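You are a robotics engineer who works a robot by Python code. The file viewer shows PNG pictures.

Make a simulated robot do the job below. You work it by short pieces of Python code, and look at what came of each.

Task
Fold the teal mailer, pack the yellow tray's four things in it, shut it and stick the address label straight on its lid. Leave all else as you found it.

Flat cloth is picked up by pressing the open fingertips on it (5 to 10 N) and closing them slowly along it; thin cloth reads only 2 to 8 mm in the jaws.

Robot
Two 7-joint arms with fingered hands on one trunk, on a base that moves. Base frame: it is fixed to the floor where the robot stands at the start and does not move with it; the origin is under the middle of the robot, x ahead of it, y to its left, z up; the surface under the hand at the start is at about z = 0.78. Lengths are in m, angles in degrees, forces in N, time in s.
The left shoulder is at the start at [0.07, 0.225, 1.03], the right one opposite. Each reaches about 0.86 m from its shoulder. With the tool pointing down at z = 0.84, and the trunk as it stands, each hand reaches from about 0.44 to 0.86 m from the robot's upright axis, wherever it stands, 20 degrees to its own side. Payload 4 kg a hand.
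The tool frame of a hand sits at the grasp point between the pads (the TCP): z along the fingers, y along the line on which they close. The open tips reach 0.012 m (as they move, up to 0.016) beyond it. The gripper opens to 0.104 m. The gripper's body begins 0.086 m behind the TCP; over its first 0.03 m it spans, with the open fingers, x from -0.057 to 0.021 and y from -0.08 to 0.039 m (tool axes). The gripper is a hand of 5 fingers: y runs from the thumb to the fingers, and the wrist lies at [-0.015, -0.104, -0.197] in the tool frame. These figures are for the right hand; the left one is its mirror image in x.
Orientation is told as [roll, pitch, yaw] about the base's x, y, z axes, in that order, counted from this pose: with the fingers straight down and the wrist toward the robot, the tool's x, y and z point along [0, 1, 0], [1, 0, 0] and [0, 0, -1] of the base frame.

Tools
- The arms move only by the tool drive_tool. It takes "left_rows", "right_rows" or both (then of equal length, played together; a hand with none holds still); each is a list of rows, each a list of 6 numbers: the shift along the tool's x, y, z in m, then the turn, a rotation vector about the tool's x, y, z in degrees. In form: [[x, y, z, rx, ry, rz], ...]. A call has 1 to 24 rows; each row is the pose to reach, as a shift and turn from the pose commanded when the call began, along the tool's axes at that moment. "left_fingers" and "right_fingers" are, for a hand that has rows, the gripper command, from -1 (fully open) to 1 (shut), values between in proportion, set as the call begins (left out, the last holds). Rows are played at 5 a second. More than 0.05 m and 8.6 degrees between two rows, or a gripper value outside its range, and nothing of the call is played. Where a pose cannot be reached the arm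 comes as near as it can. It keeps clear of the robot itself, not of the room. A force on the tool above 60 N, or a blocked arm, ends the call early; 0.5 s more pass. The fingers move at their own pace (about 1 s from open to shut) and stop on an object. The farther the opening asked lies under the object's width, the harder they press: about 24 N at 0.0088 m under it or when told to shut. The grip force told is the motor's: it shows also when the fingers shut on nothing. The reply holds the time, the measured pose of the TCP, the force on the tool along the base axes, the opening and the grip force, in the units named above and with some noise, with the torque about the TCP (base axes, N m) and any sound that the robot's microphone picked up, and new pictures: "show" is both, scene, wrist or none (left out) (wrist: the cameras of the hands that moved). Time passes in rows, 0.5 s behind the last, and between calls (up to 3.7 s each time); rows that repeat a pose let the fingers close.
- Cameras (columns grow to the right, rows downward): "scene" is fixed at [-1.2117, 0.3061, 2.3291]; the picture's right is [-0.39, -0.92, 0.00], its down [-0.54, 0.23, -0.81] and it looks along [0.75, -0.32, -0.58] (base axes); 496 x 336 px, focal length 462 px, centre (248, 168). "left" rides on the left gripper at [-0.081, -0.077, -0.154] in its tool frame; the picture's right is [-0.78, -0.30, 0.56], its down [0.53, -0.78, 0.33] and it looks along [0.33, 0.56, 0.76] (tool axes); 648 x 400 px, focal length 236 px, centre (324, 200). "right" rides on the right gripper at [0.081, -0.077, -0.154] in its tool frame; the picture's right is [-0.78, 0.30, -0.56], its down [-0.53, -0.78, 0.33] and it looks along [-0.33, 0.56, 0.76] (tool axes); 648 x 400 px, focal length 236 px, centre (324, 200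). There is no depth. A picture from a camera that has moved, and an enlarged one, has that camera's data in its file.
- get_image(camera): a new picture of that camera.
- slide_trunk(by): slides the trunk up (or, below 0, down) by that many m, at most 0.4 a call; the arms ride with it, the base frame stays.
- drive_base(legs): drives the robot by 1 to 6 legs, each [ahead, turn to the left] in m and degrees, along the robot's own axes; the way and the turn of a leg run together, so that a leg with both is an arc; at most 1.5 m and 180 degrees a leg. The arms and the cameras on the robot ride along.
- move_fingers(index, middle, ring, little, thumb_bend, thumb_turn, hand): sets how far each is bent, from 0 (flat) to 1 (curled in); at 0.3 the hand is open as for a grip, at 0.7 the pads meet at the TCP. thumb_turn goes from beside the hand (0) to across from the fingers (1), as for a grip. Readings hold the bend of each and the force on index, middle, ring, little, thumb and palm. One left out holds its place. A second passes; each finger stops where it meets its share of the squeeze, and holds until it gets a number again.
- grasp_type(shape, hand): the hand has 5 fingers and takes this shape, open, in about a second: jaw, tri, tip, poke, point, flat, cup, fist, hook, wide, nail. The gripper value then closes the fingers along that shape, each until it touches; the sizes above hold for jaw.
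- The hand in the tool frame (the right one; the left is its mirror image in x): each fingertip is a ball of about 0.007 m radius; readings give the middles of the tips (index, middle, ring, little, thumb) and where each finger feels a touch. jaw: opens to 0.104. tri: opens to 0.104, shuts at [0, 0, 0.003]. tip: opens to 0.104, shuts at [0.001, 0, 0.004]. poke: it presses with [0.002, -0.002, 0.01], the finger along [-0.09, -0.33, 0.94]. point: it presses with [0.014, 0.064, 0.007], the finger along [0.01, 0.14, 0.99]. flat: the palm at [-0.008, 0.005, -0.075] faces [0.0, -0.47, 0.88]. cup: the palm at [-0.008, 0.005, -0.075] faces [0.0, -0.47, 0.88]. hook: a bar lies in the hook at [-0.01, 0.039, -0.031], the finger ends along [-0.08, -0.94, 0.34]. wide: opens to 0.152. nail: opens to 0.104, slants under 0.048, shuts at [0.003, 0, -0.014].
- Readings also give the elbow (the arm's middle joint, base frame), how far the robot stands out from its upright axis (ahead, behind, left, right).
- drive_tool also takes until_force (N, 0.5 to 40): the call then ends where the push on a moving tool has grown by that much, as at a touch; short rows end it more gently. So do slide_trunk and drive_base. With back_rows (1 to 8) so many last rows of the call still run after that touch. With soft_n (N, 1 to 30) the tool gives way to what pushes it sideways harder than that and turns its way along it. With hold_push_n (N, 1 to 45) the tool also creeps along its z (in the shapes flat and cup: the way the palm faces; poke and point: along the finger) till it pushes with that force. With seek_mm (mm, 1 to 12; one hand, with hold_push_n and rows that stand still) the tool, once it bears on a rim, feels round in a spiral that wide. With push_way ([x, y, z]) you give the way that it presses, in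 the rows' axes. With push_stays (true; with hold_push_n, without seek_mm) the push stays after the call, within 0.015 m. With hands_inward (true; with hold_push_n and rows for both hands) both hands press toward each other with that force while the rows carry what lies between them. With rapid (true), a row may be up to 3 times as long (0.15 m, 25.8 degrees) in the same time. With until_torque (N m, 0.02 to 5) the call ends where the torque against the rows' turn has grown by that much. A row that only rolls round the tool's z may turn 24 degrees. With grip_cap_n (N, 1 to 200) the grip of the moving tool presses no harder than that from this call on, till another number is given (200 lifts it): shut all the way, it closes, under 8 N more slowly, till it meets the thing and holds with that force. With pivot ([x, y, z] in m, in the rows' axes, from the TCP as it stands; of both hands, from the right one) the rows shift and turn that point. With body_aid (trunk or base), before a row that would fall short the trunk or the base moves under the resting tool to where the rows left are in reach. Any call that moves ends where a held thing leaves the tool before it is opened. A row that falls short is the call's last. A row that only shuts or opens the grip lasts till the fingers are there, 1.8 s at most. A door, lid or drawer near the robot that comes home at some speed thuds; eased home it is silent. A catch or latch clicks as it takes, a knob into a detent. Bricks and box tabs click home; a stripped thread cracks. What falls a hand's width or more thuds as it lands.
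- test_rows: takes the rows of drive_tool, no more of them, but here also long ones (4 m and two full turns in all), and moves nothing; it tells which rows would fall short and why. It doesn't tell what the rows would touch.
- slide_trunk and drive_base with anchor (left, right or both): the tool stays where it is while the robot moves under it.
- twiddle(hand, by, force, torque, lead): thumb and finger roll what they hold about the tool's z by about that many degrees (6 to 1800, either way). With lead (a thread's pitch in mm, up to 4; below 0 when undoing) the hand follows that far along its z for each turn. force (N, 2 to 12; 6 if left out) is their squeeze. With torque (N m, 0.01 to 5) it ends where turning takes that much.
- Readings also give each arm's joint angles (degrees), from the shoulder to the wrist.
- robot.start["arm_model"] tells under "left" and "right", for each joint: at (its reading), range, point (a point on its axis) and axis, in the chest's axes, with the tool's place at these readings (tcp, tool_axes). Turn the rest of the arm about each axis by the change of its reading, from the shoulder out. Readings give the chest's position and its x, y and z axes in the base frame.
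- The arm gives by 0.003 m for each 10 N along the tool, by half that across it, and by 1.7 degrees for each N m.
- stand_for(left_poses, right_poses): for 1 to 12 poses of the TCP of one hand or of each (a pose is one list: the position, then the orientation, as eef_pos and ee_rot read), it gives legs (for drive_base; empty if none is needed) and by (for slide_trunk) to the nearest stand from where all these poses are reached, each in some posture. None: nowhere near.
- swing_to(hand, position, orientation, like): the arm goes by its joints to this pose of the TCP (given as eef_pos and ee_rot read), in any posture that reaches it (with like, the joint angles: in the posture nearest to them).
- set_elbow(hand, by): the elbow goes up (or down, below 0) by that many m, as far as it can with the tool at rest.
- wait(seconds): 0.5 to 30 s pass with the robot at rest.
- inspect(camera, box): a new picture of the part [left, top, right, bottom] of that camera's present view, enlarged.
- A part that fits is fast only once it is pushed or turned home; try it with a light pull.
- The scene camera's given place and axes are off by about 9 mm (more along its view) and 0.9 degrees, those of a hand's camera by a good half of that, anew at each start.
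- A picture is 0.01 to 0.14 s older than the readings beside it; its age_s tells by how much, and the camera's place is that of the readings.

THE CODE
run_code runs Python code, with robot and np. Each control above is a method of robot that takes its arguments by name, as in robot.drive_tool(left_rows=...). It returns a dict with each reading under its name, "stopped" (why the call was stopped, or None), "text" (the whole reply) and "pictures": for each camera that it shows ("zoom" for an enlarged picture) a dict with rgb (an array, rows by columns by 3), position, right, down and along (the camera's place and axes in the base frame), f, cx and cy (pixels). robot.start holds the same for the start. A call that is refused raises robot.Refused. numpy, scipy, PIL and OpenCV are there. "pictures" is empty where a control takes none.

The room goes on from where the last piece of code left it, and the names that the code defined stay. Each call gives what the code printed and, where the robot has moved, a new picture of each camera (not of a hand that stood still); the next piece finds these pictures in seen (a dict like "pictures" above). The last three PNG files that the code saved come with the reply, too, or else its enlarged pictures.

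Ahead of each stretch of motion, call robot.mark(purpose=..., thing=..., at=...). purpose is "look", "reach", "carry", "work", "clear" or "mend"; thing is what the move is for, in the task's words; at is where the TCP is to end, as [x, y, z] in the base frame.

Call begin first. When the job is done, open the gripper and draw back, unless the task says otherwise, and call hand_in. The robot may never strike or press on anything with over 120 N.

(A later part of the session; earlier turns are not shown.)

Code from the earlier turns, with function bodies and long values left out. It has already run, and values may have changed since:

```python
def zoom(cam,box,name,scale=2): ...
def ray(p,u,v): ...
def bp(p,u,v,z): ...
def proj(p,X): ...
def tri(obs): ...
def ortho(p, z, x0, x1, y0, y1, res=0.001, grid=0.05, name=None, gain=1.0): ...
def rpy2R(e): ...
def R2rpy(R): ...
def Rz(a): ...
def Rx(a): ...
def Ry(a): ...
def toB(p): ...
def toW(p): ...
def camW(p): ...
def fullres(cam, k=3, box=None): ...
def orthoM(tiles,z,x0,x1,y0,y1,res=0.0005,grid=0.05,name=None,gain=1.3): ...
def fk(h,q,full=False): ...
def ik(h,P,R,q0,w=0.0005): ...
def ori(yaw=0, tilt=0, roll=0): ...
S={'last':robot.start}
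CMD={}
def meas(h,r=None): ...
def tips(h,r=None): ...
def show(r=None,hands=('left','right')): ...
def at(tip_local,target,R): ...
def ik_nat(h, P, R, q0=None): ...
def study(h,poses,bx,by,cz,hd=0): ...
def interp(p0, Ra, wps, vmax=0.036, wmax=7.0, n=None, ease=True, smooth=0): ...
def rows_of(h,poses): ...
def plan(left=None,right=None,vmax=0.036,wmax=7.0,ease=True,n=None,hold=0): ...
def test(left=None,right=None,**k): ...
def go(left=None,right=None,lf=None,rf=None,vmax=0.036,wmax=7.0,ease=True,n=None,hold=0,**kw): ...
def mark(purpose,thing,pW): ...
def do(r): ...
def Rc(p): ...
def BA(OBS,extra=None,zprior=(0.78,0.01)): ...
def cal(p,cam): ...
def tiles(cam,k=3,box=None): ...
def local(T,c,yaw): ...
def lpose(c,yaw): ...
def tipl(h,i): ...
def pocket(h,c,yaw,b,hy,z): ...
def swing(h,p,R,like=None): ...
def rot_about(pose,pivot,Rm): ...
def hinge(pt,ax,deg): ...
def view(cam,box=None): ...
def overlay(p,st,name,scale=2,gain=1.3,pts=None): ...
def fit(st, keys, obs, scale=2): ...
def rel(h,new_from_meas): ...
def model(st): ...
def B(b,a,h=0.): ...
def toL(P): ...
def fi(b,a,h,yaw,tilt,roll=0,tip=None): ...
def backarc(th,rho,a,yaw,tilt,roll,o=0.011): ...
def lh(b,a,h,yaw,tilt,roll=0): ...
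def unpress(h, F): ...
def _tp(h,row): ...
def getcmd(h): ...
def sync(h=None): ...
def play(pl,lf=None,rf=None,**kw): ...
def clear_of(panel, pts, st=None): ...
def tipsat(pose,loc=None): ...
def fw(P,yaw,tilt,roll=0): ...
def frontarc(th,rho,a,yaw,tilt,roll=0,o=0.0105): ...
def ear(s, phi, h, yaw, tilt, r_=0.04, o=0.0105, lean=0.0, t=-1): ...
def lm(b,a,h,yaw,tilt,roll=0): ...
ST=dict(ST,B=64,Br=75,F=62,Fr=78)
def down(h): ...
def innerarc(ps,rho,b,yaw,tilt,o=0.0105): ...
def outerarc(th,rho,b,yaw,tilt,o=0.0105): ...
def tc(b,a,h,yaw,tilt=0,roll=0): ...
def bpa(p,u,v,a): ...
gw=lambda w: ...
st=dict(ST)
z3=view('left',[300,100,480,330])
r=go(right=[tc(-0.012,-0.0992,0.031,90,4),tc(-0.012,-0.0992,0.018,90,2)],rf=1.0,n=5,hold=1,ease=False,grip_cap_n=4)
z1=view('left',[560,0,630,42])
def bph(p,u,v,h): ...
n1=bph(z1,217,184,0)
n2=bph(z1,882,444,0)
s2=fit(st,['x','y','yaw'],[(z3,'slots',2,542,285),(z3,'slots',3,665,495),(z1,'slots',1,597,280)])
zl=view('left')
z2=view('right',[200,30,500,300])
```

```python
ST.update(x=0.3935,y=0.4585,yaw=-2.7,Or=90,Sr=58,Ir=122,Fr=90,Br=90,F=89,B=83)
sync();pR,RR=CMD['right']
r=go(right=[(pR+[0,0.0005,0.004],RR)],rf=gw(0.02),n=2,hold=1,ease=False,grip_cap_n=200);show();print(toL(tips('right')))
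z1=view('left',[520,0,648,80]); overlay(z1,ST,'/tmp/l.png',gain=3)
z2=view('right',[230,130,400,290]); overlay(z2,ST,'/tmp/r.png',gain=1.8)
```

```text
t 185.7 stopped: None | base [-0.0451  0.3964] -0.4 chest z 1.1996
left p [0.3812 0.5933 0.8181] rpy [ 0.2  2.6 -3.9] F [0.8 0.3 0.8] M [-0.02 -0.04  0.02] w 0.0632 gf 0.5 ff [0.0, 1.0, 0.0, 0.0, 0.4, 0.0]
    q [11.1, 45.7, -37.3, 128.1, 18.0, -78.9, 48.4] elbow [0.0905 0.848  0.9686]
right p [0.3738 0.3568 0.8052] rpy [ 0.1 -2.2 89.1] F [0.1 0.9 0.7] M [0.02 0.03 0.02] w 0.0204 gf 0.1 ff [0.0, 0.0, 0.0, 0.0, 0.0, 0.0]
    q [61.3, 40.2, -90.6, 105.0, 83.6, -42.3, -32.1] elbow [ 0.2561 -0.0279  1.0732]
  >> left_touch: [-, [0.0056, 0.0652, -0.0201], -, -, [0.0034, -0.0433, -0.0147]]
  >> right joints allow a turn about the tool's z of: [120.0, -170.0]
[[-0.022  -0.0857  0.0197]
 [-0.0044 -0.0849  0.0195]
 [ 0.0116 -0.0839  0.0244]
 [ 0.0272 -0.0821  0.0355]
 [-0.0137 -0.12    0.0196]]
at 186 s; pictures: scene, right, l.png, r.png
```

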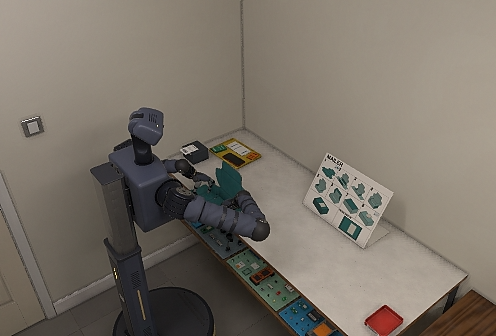

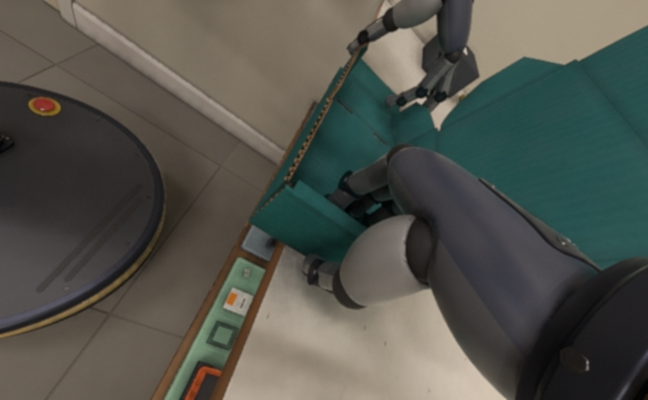

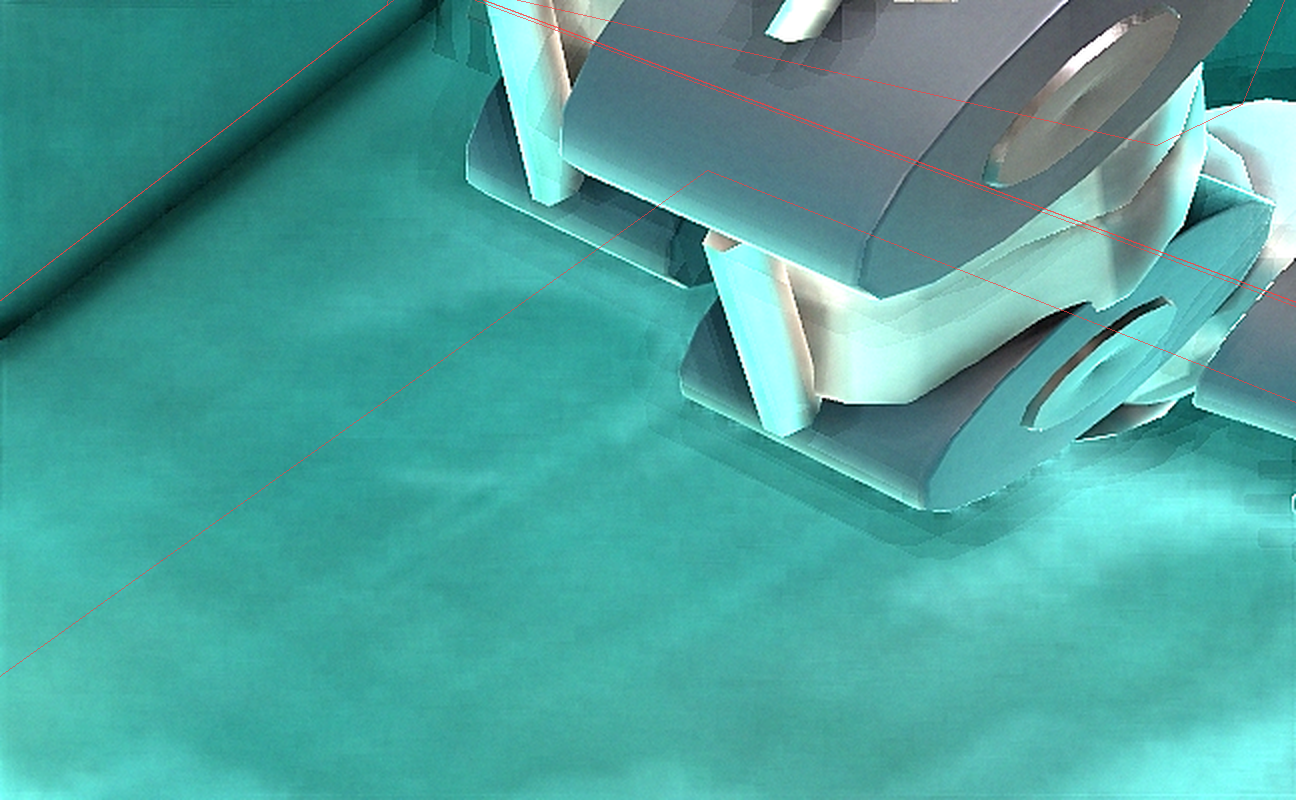

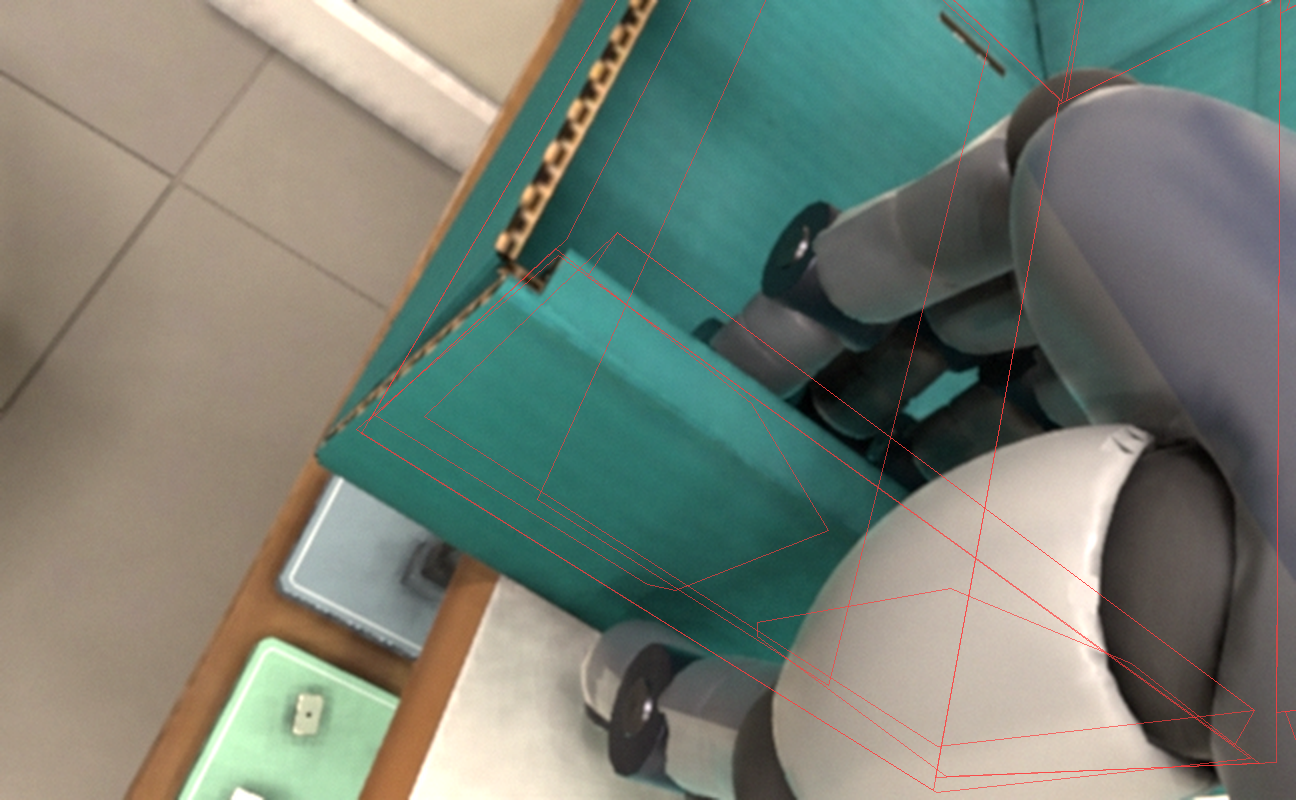

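```python
zl=view('left',[300,100,480,330])
s2=fit(ST,['x','y','yaw'],[(z2,'Or',0,322,448),(z2,'Or',1,512,284),(z2,'slots',2,972,43)])
ST.update({k:s2[k] for k in ['x','y','yaw']})
print(toL(tips('right')))
Rw=[tc(-0.012,-0.0995,0.05,90,2),tc(-0.008,-0.101,0.078,90,0,2),tc(-0.004,-0.113,0.085,90,-2,3)]
r=go(right=Rw,vmax=0.025);show();print(toL(tips('right')))
z1=view('left',[520,0,648,80]); overlay(z1,ST,'/tmp/l.png',gain=3)
z2=view('right',[200,50,450,330]); overlay(z2,ST,'/tmp/r.png',gain=1.6)
z3=view('left',[300,100,480,330]); overlay(z3,ST,'/tmp/l2.png',gain=1.8)
```

```text
{'x': 0.389, 'y': 0.4531, 'tilt': 0, 'B': 83, 'L': 4.3, 'yaw': -2.0, 'roll': 0, 'Or': 90, 'Br': 90, 'Wr': -10.1, 'F': 89, 'Fr': 90, 'Sr': 58, 'Ir': 122} res [-3.6  4.8  2.9 -3.7  1.3 -0.9]
[[-0.0187 -0.0799  0.0197]
 [-0.0011 -0.0793  0.0195]
 [ 0.0149 -0.0784  0.0244]
 [ 0.0306 -0.0769  0.0355]
 [-0.0109 -0.1143  0.0196]]
t 186.6 stopped: stopped in row 3 (left hand): the held thing left the tool; the commanded pose is now the measured one | base [-0.0451  0.3964] -0.4 chest z 1.2003
left p [0.3815 0.5932 0.818 ] rpy [ 0.2  2.6 -3.9] F [0.5 0.9 0.2] M [-0.02 -0.01  0.03] w 0.0632 gf 0.4 ff [0.1, 0.9, 0.1, 0.0, 0.3, 0.1]
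    q [11.2, 45.7, -37.3, 128.1, 18.0, -79.0, 48.4] elbow [0.0885 0.8488 0.9697]
right p [0.3748 0.3555 0.8151] rpy [-0.1 -2.4 88.6] F [0.3 1.1 1.3] M [-0.03  0.01 -0.03] w 0.0204 gf 0.0 ff [0.0, 0.0, 0.1, 0.0, 0.1, 0.0]
    q [61.7, 40.9, -89.6, 106.5, 83.1, -43.2, -30.6] elbow [ 0.2539 -0.0315  1.0765]
  >> left_touch: [-, [0.0064, 0.0671, -0.0197], -, -, -]
  >> right joints allow a turn about the tool's z of: [120.0, -170.0]
  >> stopped in row 3 (left hand): the held thing left the tool; the commanded pose is now the measured one
[[-0.0175 -0.0811  0.0296]
 [ 0.0001 -0.0806  0.0295]
 [ 0.0161 -0.0799  0.0345]
 [ 0.0317 -0.0785  0.0456]
 [-0.01   -0.1155  0.0295]]
at 187 s; pictures: scene, right, l.png, r.png, l2.png
```

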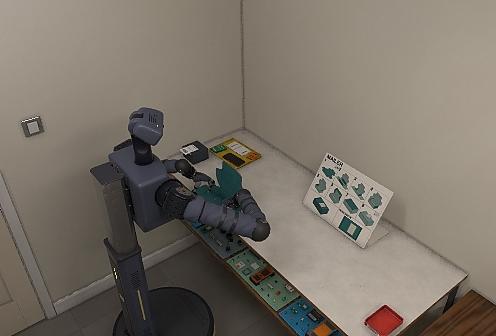

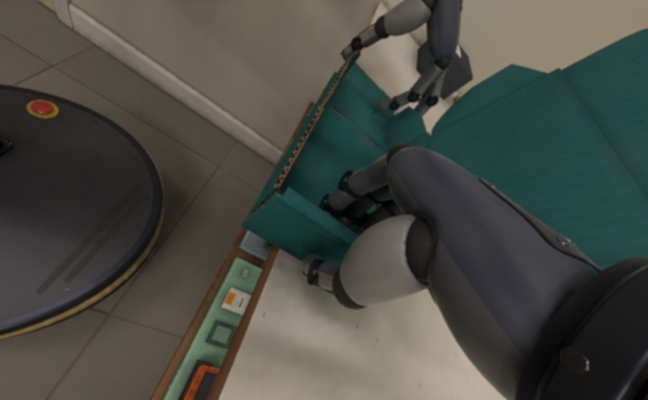

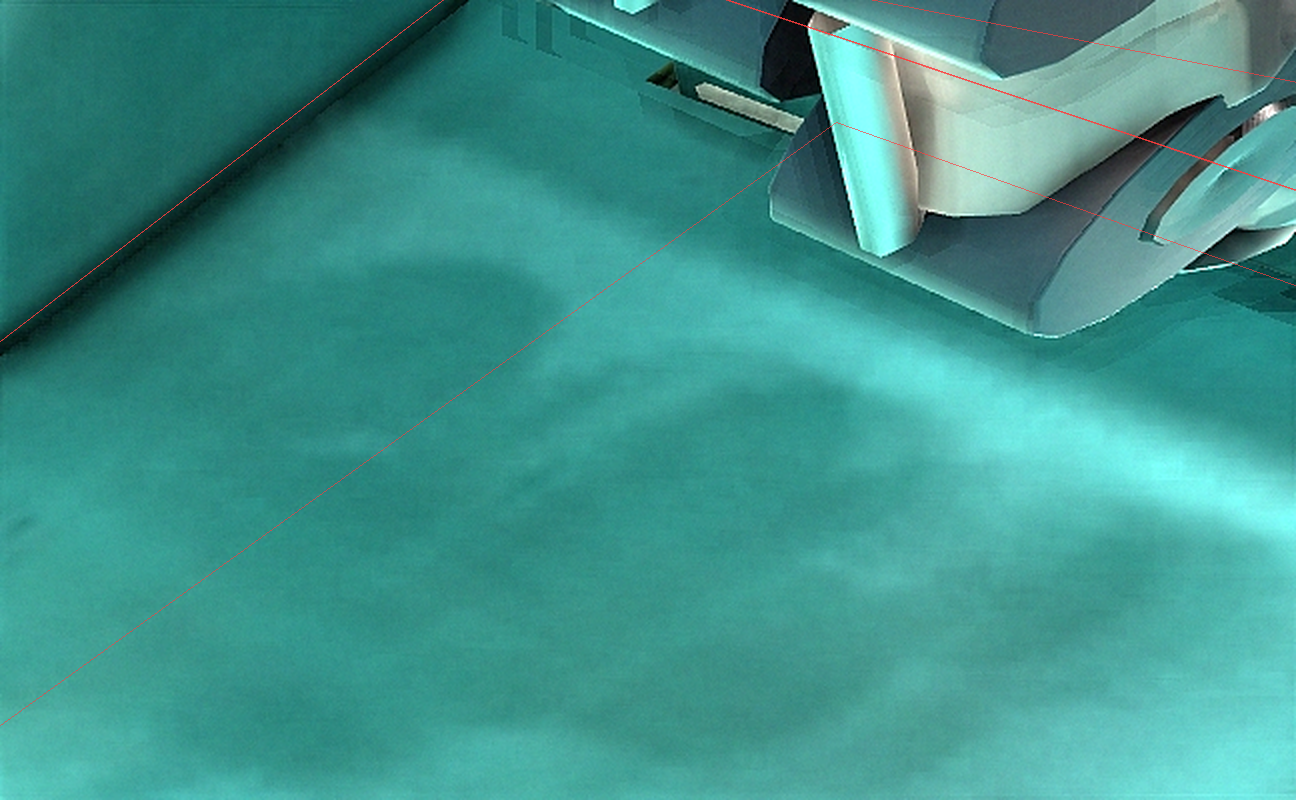

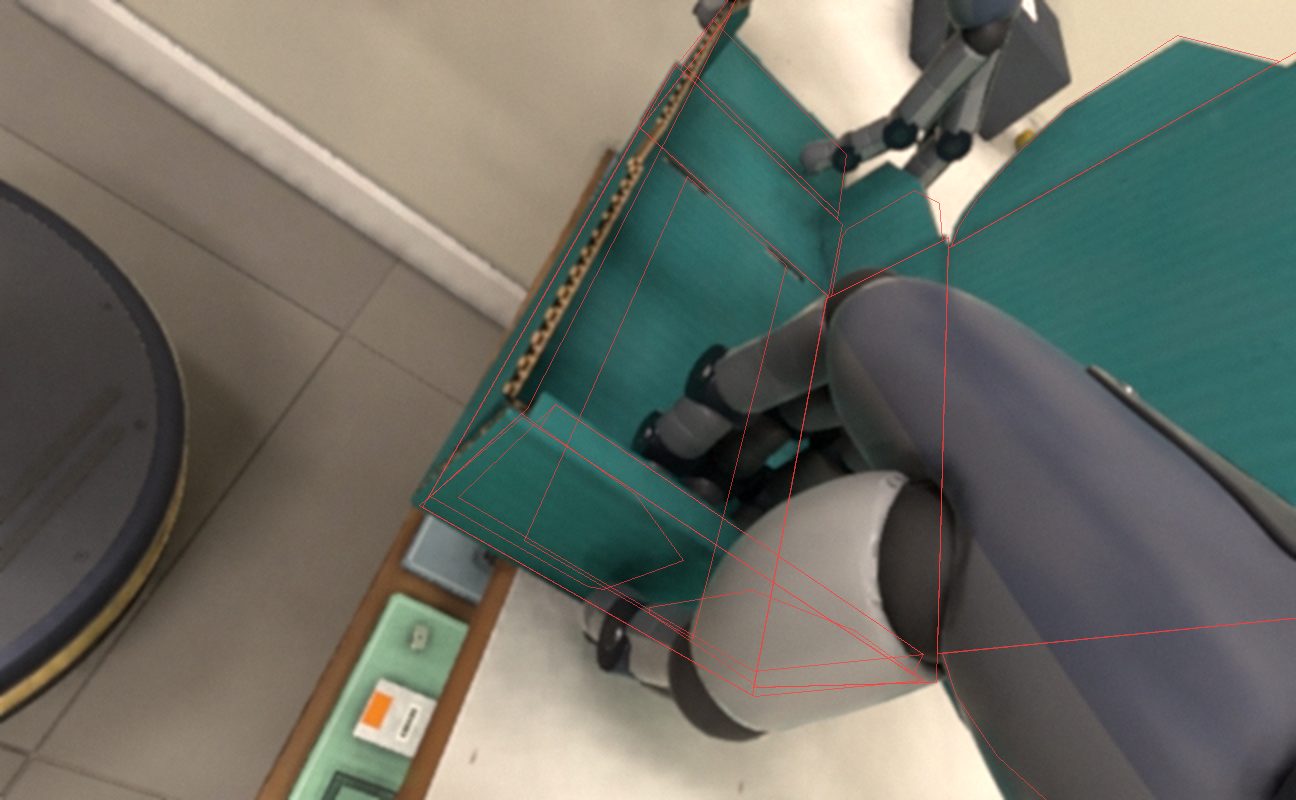

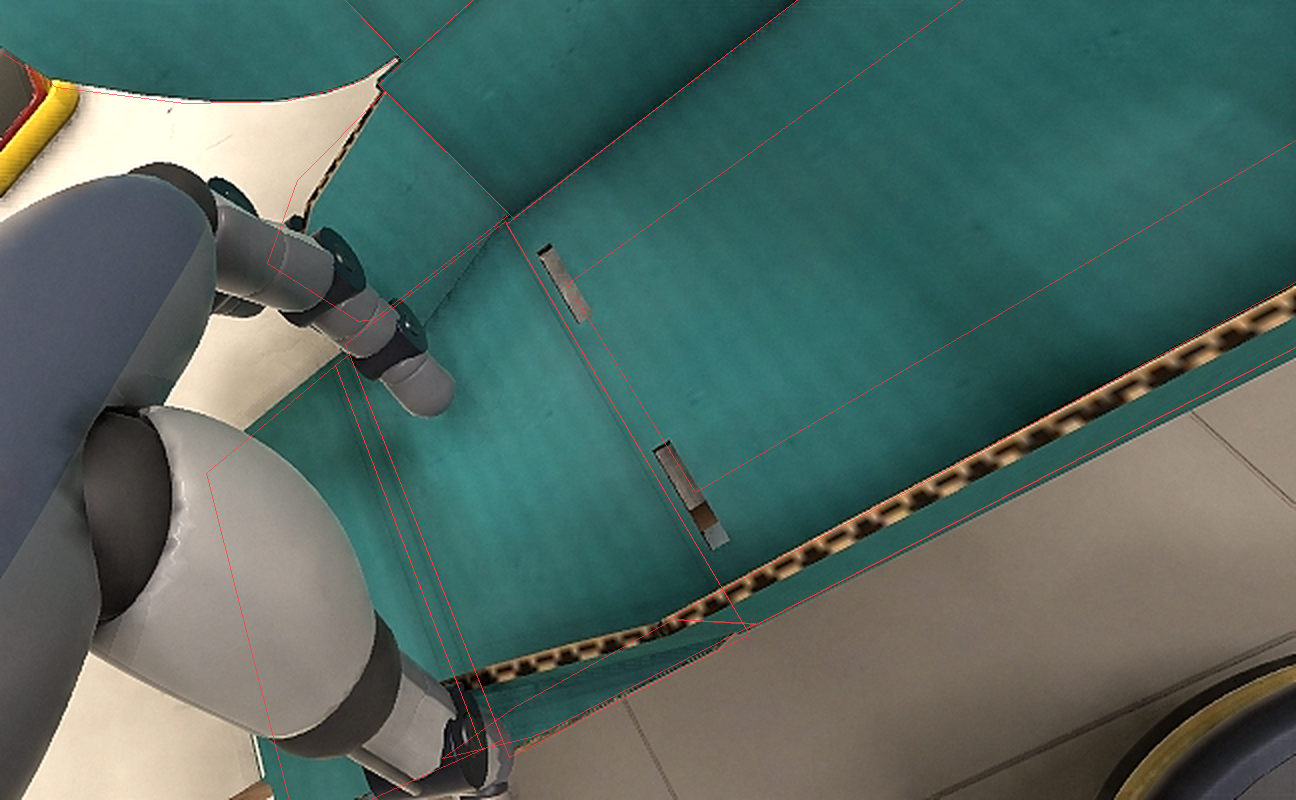

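```python
print(bph(z1,645,82,0),'expect',0.0456,-0.0948)
s2=fit(ST,['x','y','yaw','Or'],[(z2,'Or',0,416,500),(z2,'Or',1,510,412),(z3,'slots',2,565,284),(z3,'slots',3,692,495)])
ST.update({k:s2[k] for k in ['x','y','yaw']});print(bph(z1,645,82,0))
def goc(left=None,right=None,tries=3,**kw):
    # carries on to the last pose when a flickering light touch ends the call
    for i in range(tries):
        r=go(left=left,right=right,**kw)
        if not (r['stopped'] and 'left the tool' in r['stopped']): return r
        print('(flicker)');sync()
        def rest(h,w):
            if w is None: return None
            p=CMD[h][0];k=int(np.argmin([np.linalg.norm(x[0]-p) for x in w]))
            if k<len(w)-1 and (w[k+1][0]-w[k][0])@(p-w[k][0])>0: k+=1
            return w[k:]
        left,right=rest('left',left),rest('right',right);kw.pop('n',None);kw.pop('lf',None);kw.pop('rf',None)
    return r
sync()
Rw=[tc(-0.010,-0.0995,0.055,90,2),tc(-0.008,-0.101,0.081,90,0,1),tc(-0.004,-0.113,0.085,90,-2,1)]
r=goc(right=Rw,vmax=0.025);show();print(toL(tips('right')))
z1=view('left',[520,0,648,80]); overlay(z1,ST,'/tmp/l.png',gain=3)
z2=view('right',[200,130,400,330]); overlay(z2,ST,'/tmp/r.png',gain=1.6)
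```

```text
[ 0.0445 -0.0955  0.    ] expect 0.0456 -0.0948
{'x': 0.388, 'y': 0.4536, 'tilt': 0, 'B': 83, 'L': 4.3, 'yaw': -2.7, 'roll': 0, 'Or': 88.5, 'Br': 90, 'Wr': -10.1, 'F': 89, 'Fr': 90, 'Sr': 58, 'Ir': 122} res [-1.7 -2.8  2.3  1.3  1.8  0.5 -0.1 -0.5]
[ 0.0467 -0.0954  0.    ]
(flicker)
(flicker)
t 190.4 stopped: None | base [-0.0451  0.3964] -0.4 chest z 1.2003
left p [0.3816 0.5929 0.8171] rpy [ 0.2  2.6 -3.9] F [ 0.1 -0.7 -0.2] M [ 0.   -0.02 -0.01] w 0.0631 gf 0.1 ff [0.0, 0.3, 0.0, 0.0, 0.2, 0.1]
    q [11.1, 45.7, -37.3, 128.1, 18.0, -78.9, 48.4] elbow [0.0921 0.8499 0.9654]
right p [0.3781 0.3408 0.8675] rpy [ 1.1  2.  87.4] F [-0.4 -0.5 -0.5] M [-0.   -0.04  0.01] w 0.0204 gf 0.1 ff [0.0, 0.0, 0.1, 0.0, 0.1, 0.0]
    q [67.6, 42.5, -86.9, 110.9, 84.9, -52.3, -24.0] elbow [ 0.2633 -0.0371  1.1036]
  >> right joints allow a turn about the tool's z of: [160.0, -170.0]
[[-0.0113 -0.0964  0.0808]
 [ 0.0063 -0.0961  0.0804]
 [ 0.0224 -0.0952  0.085 ]
 [ 0.0383 -0.0931  0.0956]
 [-0.004  -0.1308  0.0832]]
at 191 s; pictures: scene, right, l.png, r.png
```

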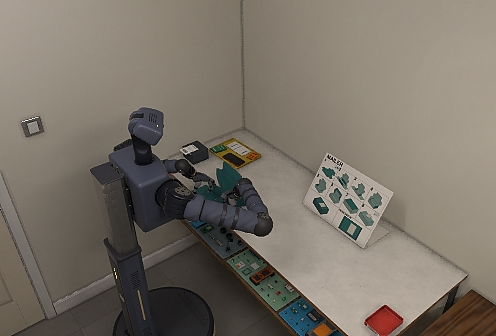

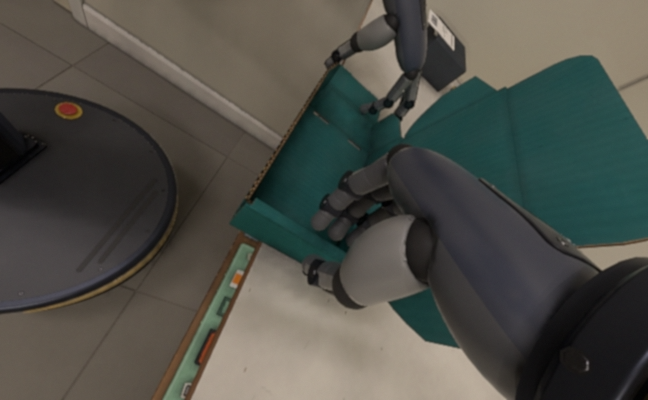

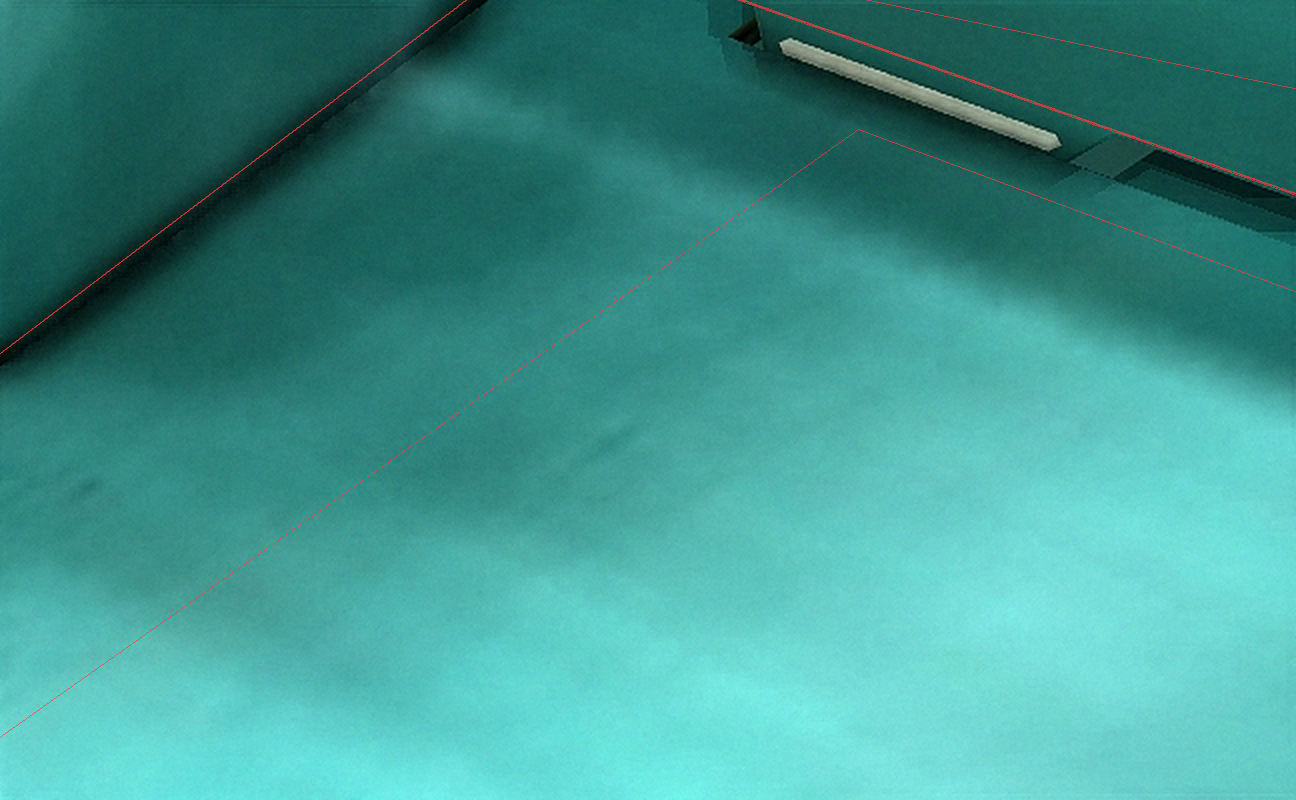

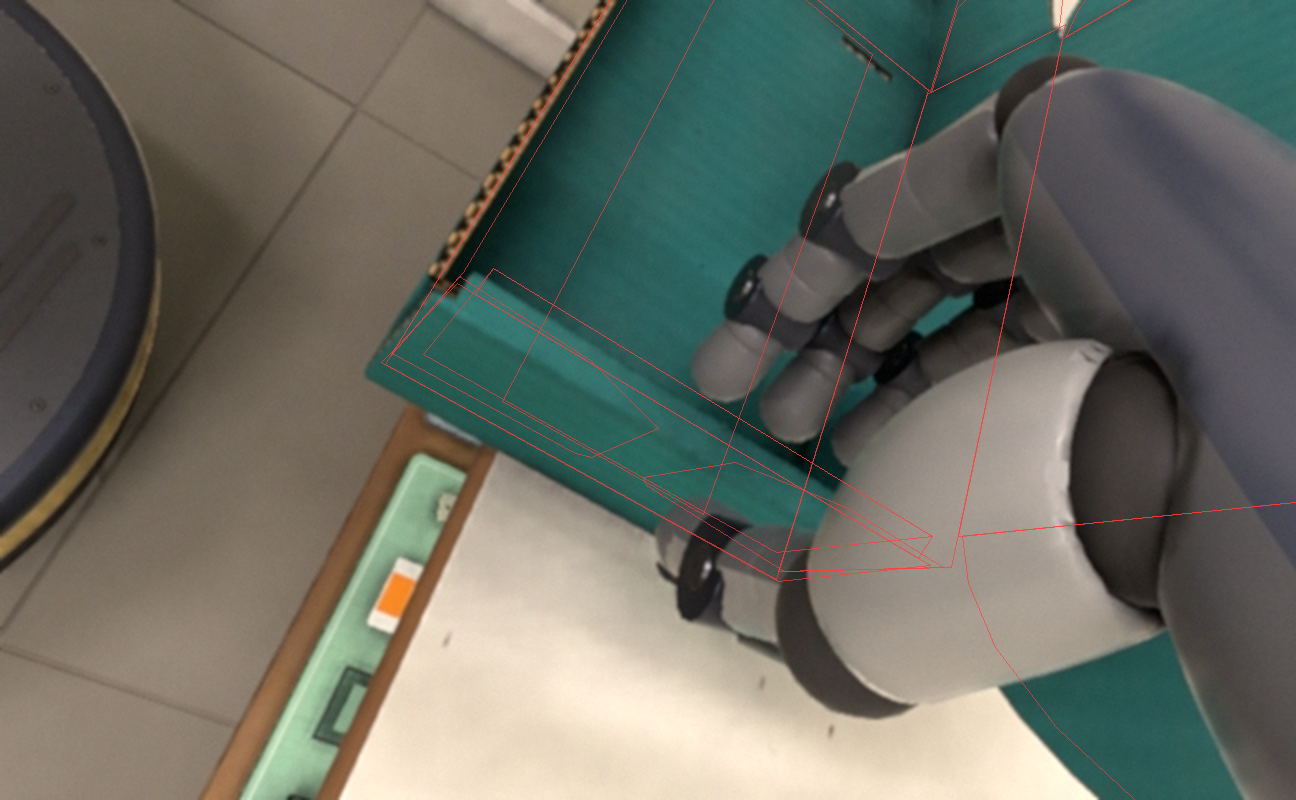

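```python
_m0=model
def model(st):
    P,T=_m0(st)
    c=[]
    for b0,t in [(-.0324,-1),(.0324,-1),(.0324,1),(-.0324,1)]:
        c+=[[b0-.0132,t*.0949,.00125,1],[b0+.0132,t*.0949,.00125,1]]
    P['sc']=(np.array(c)@T['base'].T)[:,:3]   # near corners: FR f,b ; BR f,b ; BL f,b ; FL f,b
    return P,T
z3=view('left',[300,100,480,330]); overlay(z3,ST,'/tmp/l2.png',gain=1.8)
s2=fit(ST,['x','y','yaw','Or'],[(z2,'Or',0,370,374),(z2,'Or',1,443,295),(z2,'Ir',0,473,277),(z2,'slots',2,866,57),(z1,'sc',3,728,38),(z1,'sc',2,1115,177)])
overlay(z2,s2,'/tmp/r.png',gain=1.6)
z4=view('right',[240,180,340,280]); overlay(z4,s2,'/tmp/r2.png',gain=1.6,pts=list(tips('right')))
```

```text
{'x': 0.3868, 'y': 0.4492, 'tilt': 0, 'B': 83, 'L': 4.3, 'yaw': -2.7, 'roll': 0, 'Or': 90.7, 'Br': 90, 'Wr': -10.1, 'F': 89, 'Fr': 90, 'Sr': 58, 'Ir': 122} res [-1.5  2.1  0.8  0.9  6.9  3.6  1.7  3.3 -1.   0.9  2.8  3.1]
at 191 s; pictures: l2.png, r.png, r2.png
```

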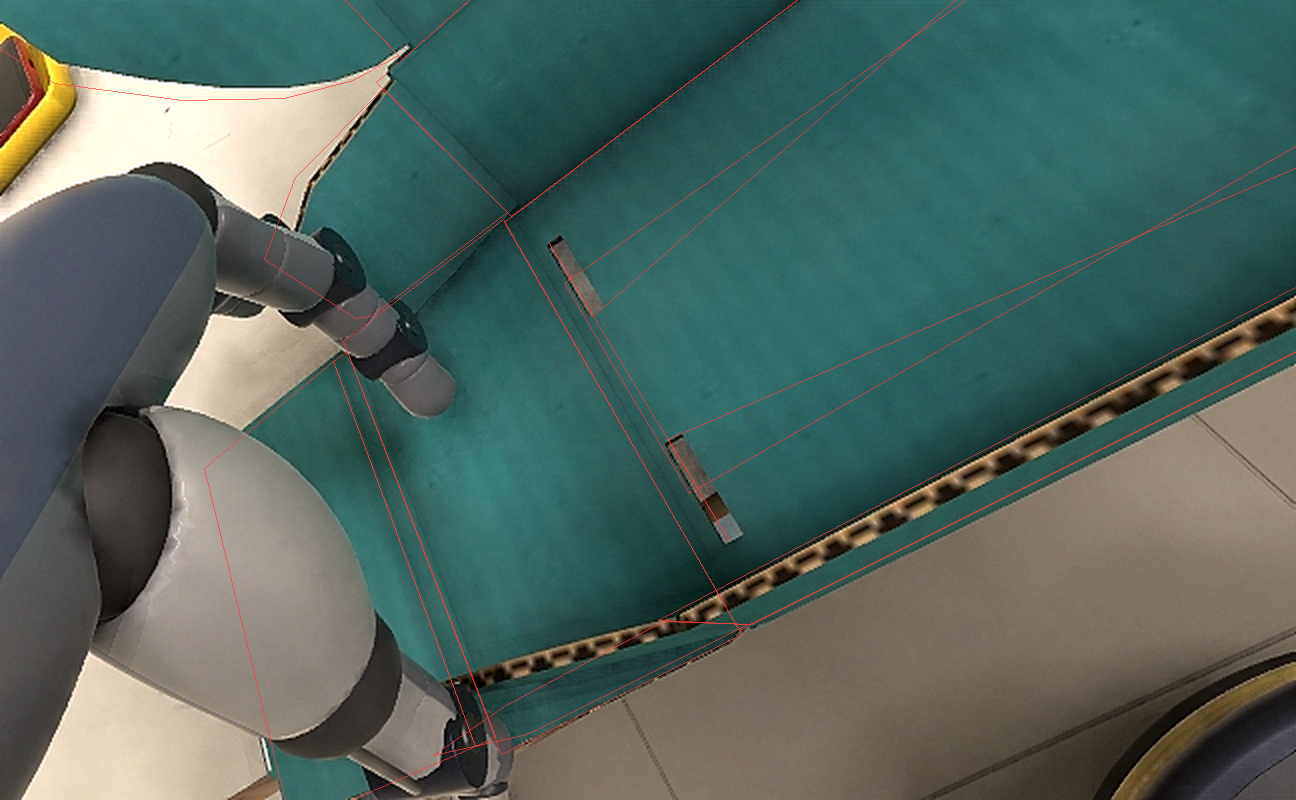

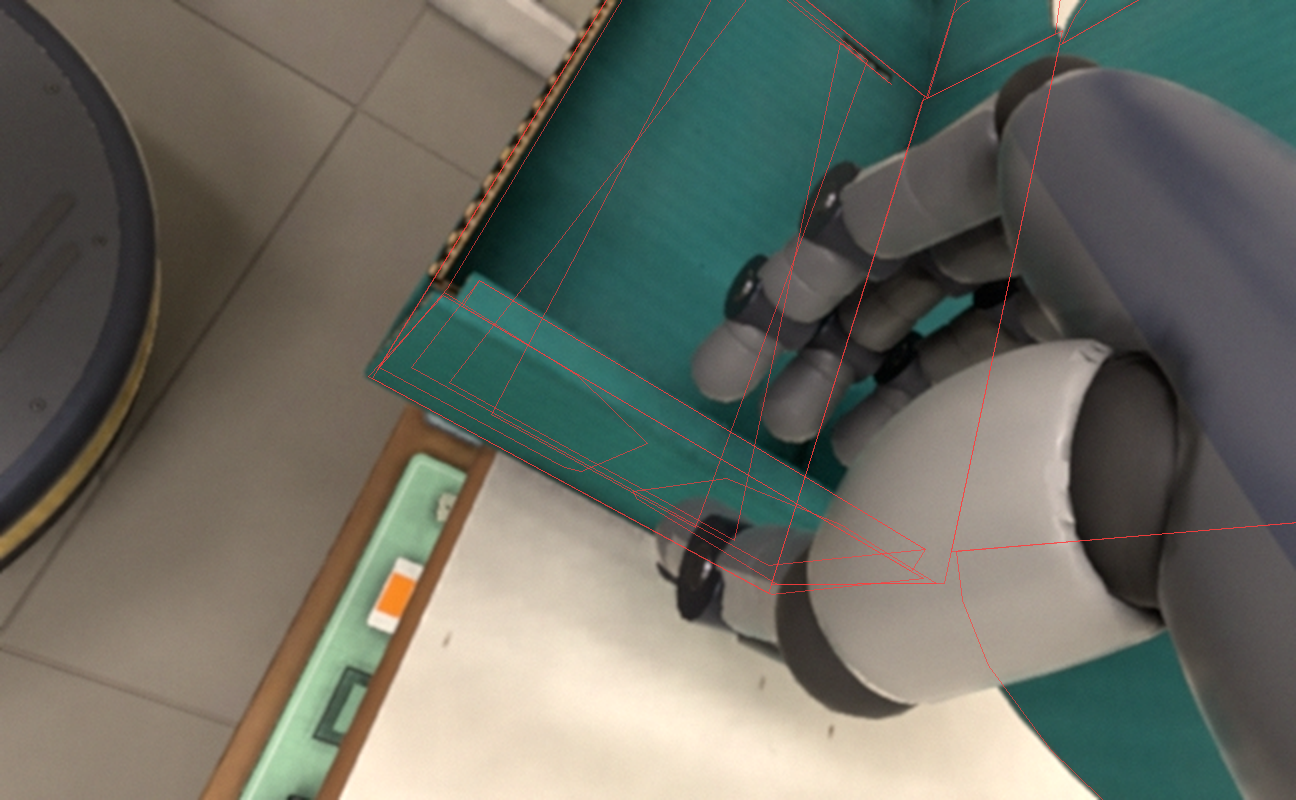

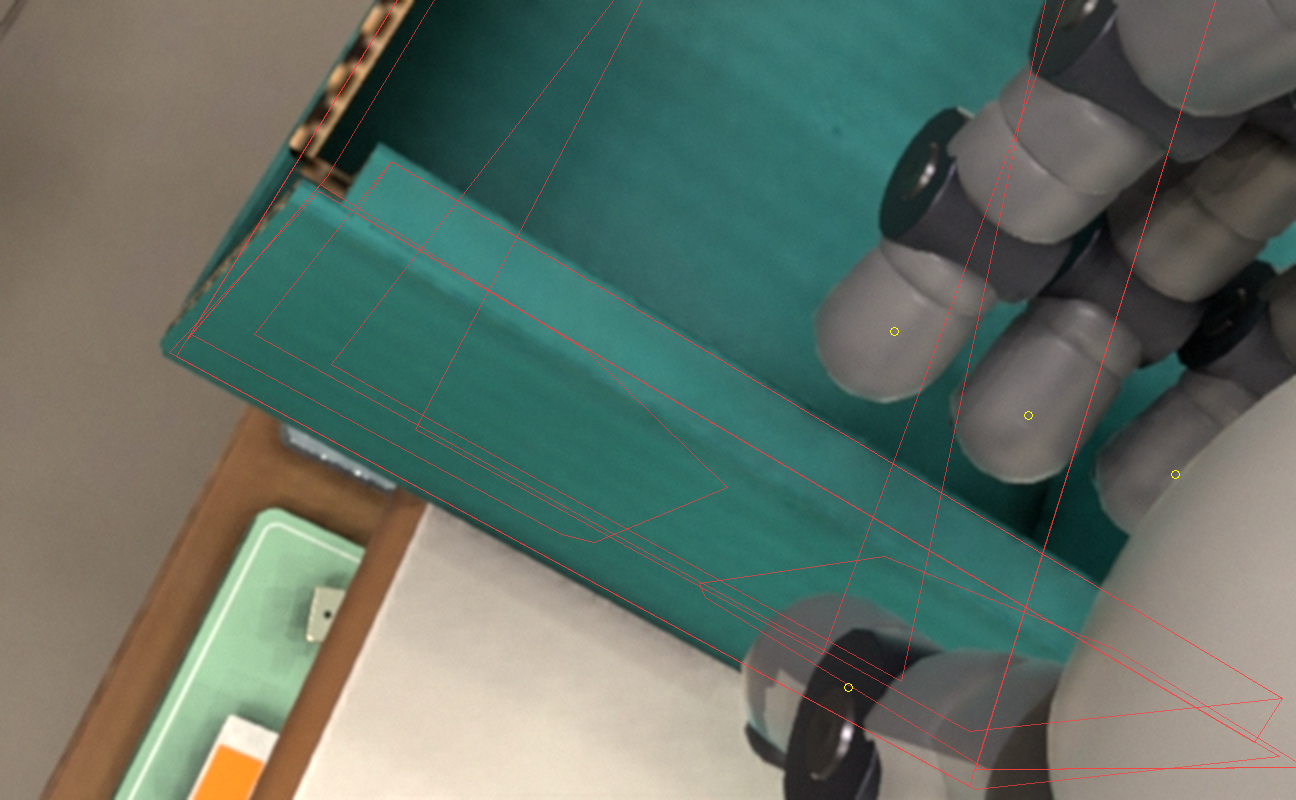

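```python
ST.update({k:s2[k] for k in ['x','y','yaw']})
def snd(r=None):
    r=r or S['last'];return [l for l in r['text'].split('\n') if any(k in l.lower() for k in ('sound','click','heard','thud','crack'))]
mark('work','teal mailer: press the right tabs into their slots',B(-0.002,-0.113,0.076))
r=goc(right=[tc(-0.002,-0.1132,0.083,90,-2,1),tc(-0.002,-0.1132,0.0785,90,-2,1)],n=2,ease=False);print(toL(tips('right')),snd())
r=do(robot.drive_tool(right_rows=[[0]*6]*5,hold_push_n=22,push_way=down('right')));sync('right');show();print(toL(tips('right')),snd())
z1=view('left',[560,0,648,55]); overlay(z1,None,'/tmp/l.png',gain=3)
z4=view('right',[240,170,360,280]); overlay(z4,None,'/tmp/r2.png',gain=1.6)
```

```text
[[-0.0082 -0.0974  0.0746]
 [ 0.0094 -0.0971  0.0742]
 [ 0.0255 -0.0962  0.0788]
 [ 0.0414 -0.0941  0.0894]
 [-0.0009 -0.1318  0.077 ]] []
t 193.1 stopped: None | base [-0.0451  0.3964] -0.4 chest z 1.2003
left p [0.3801 0.593  0.8189] rpy [ 0.2  2.6 -3.9] F [ 0.  -0.2  0.4] M [-0.01 -0.01 -0.03] w 0.063 gf 0.3 ff [0.0, 0.2, 0.0, 0.0, 0.1, 0.0]
    q [11.1, 45.7, -37.3, 128.0, 17.9, -78.8, 48.4] elbow [0.0897 0.8499 0.9679]
right p [0.3806 0.3409 0.8522] rpy [ 0.4  1.  87.5] F [ 0.6  2.3 19.9] M [ 0.16 -0.17  0.01] w 0.0209 gf 0.0 ff [0.0, 19.8, 0.0, 0.0, 0.1, 0.0]
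    q [65.5, 42.6, -87.0, 109.5, 84.0, -50.1, -26.2] elbow [ 0.2555 -0.04    1.0957]
  >> left_mean force: [0.07, -0.02, 0.05]
  >> right_mean force: [2.04, 0.38, 12.35]
  >> right_touch: [-, [-0.0079, 0.0075, 0.0066], -, -, -]
  >> right joints allow a turn about the tool's z of: [110.0, -170.0]
  >> heard: click, click
[[-0.0078 -0.0917  0.0658]
 [ 0.0087 -0.0965  0.0687]
 [ 0.0258 -0.0905  0.0703]
 [ 0.0416 -0.0886  0.0812]
 [-0.0005 -0.1261  0.0676]] ['heard: click, click']
at 193 s; pictures: scene, right, l.png, r2.png
```

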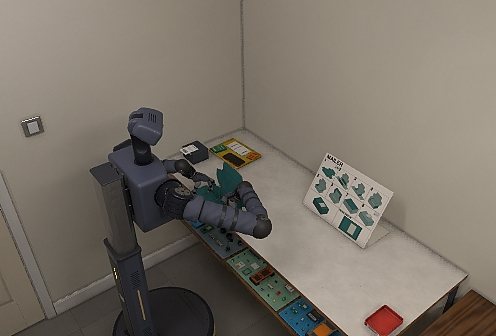

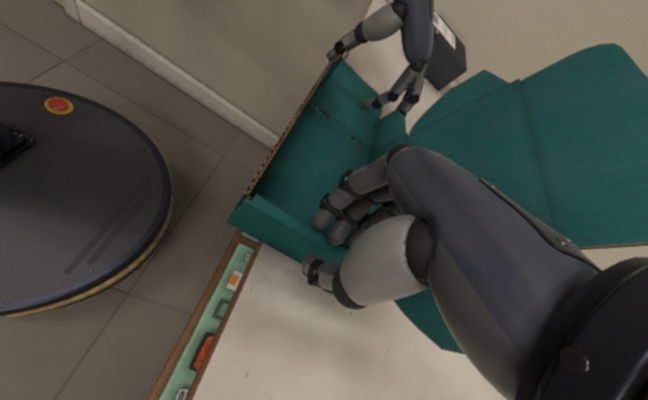

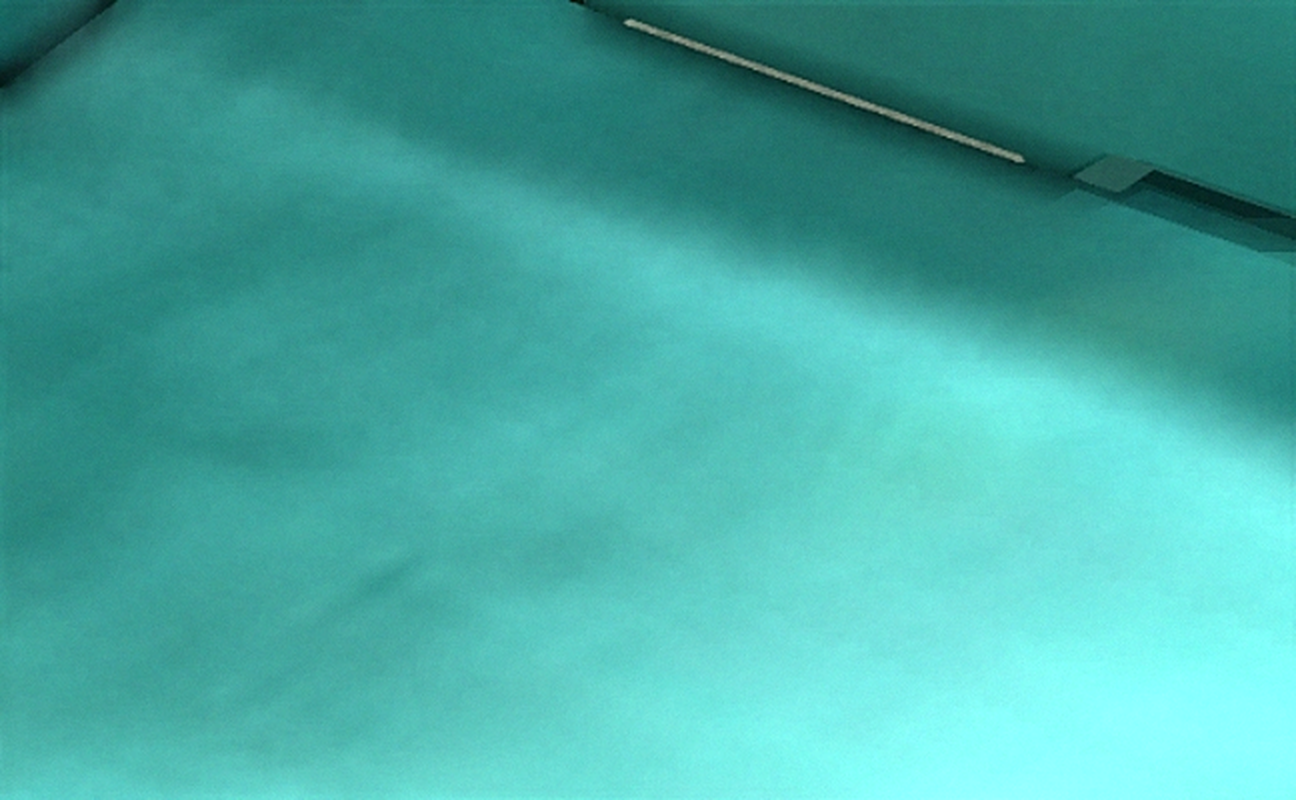

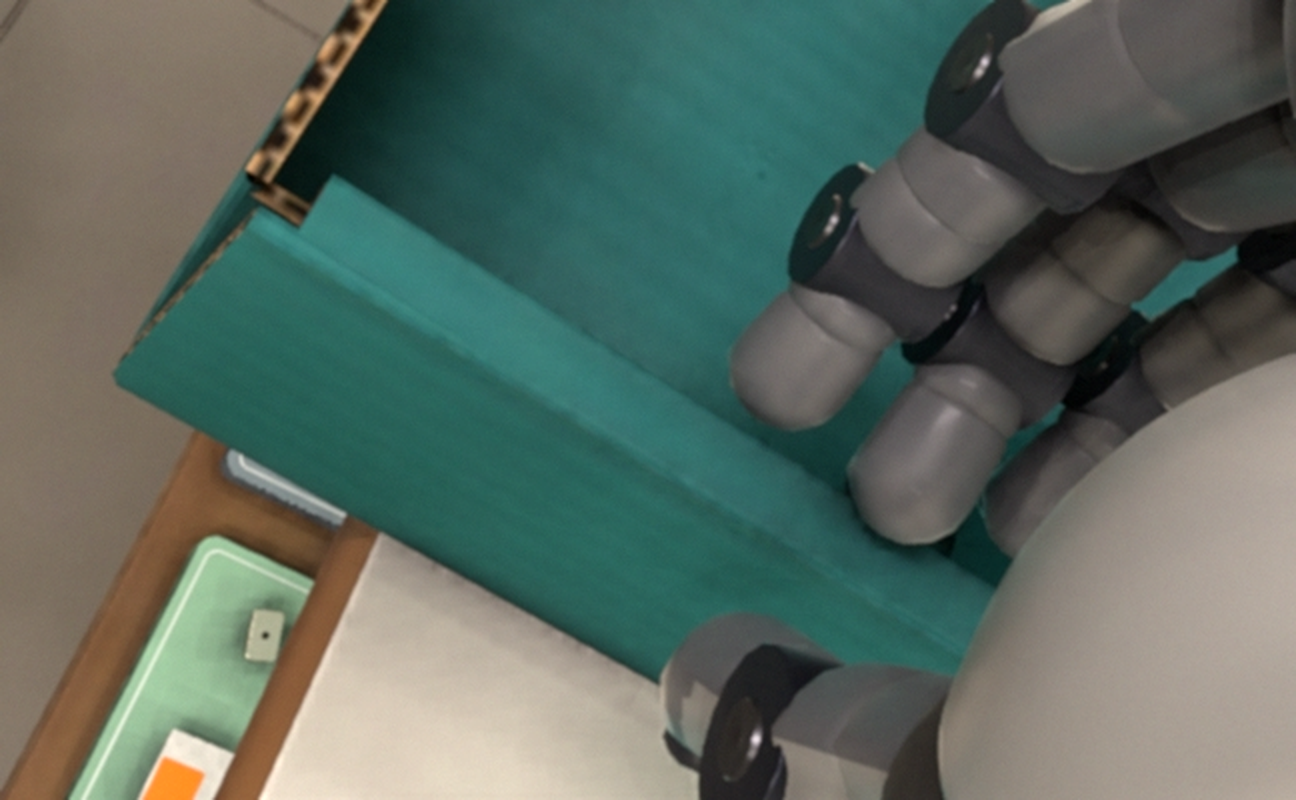

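```python
ST.update(Sr=78,Ir=102,Fl=8,Bl=12)
print(toL(tips('left')),toL(meas('left')[0]))
mark('work','teal mailer: fold the left ears in',B(0,0.078,0.045))
r=do(robot.move_fingers(index=1.0,hand='left'));print(r['stopped'])
sync('left')
r=goc(left=[tc(-0.003,0.119,0.044,1,-2)],n=3);show();print(toL(tips('left')))
z3=view('left',[250,80,520,380]); overlay(z3,ST,'/tmp/l.png',gain=1.8)
z2=view('right',[280,20,460,170]); overlay(z2,ST,'/tmp/r.png',gain=1.6)
```

```text
[[ 0.0127  0.1372  0.0309]
 [ 0.0627  0.1534  0.0334]
 [ 0.0662  0.1719  0.0412]
 [ 0.0595  0.1917  0.0631]
 [-0.0619  0.1565  0.0365]] [-0.0135  0.1433  0.0364]
None
t 196.4 stopped: None | base [-0.0451  0.3964] -0.4 chest z 1.2007
left p [0.3895 0.5675 0.8261] rpy [ 0.1  1.8 -1.8] F [ 0.5 -0.4  0.1] M [0.01 0.04 0.05] w 0.0418 gf 0.4 ff [0.1, 0.3, 0.0, 0.1, 0.1, 0.1]
    q [14.1, 40.1, -39.5, 127.8, 14.2, -84.6, 50.0] elbow [0.1059 0.8249 0.9526]
right p [0.3789 0.3365 0.8417] rpy [ 1.1  2.  87.4] F [-0.1 -0.9  0.4] M [-0.01  0.   -0.02] w 0.0209 gf 0.1 ff [0.0, 0.1, 0.1, 0.0, 0.1, 0.0]
    q [65.0, 42.4, -87.7, 108.8, 83.8, -50.3, -26.5] elbow [ 0.2564 -0.0358  1.0926]
  >> left joints allow a turn about the tool's z of: [240.0, -70.0]
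[[-0.0178  0.1144  0.0847]
 [ 0.0729  0.131   0.0416]
 [ 0.0757  0.1497  0.0495]
 [ 0.0679  0.1693  0.0713]
 [-0.0517  0.1296  0.043 ]]
at 196 s; pictures: scene, right, left, l.png, r.png
```

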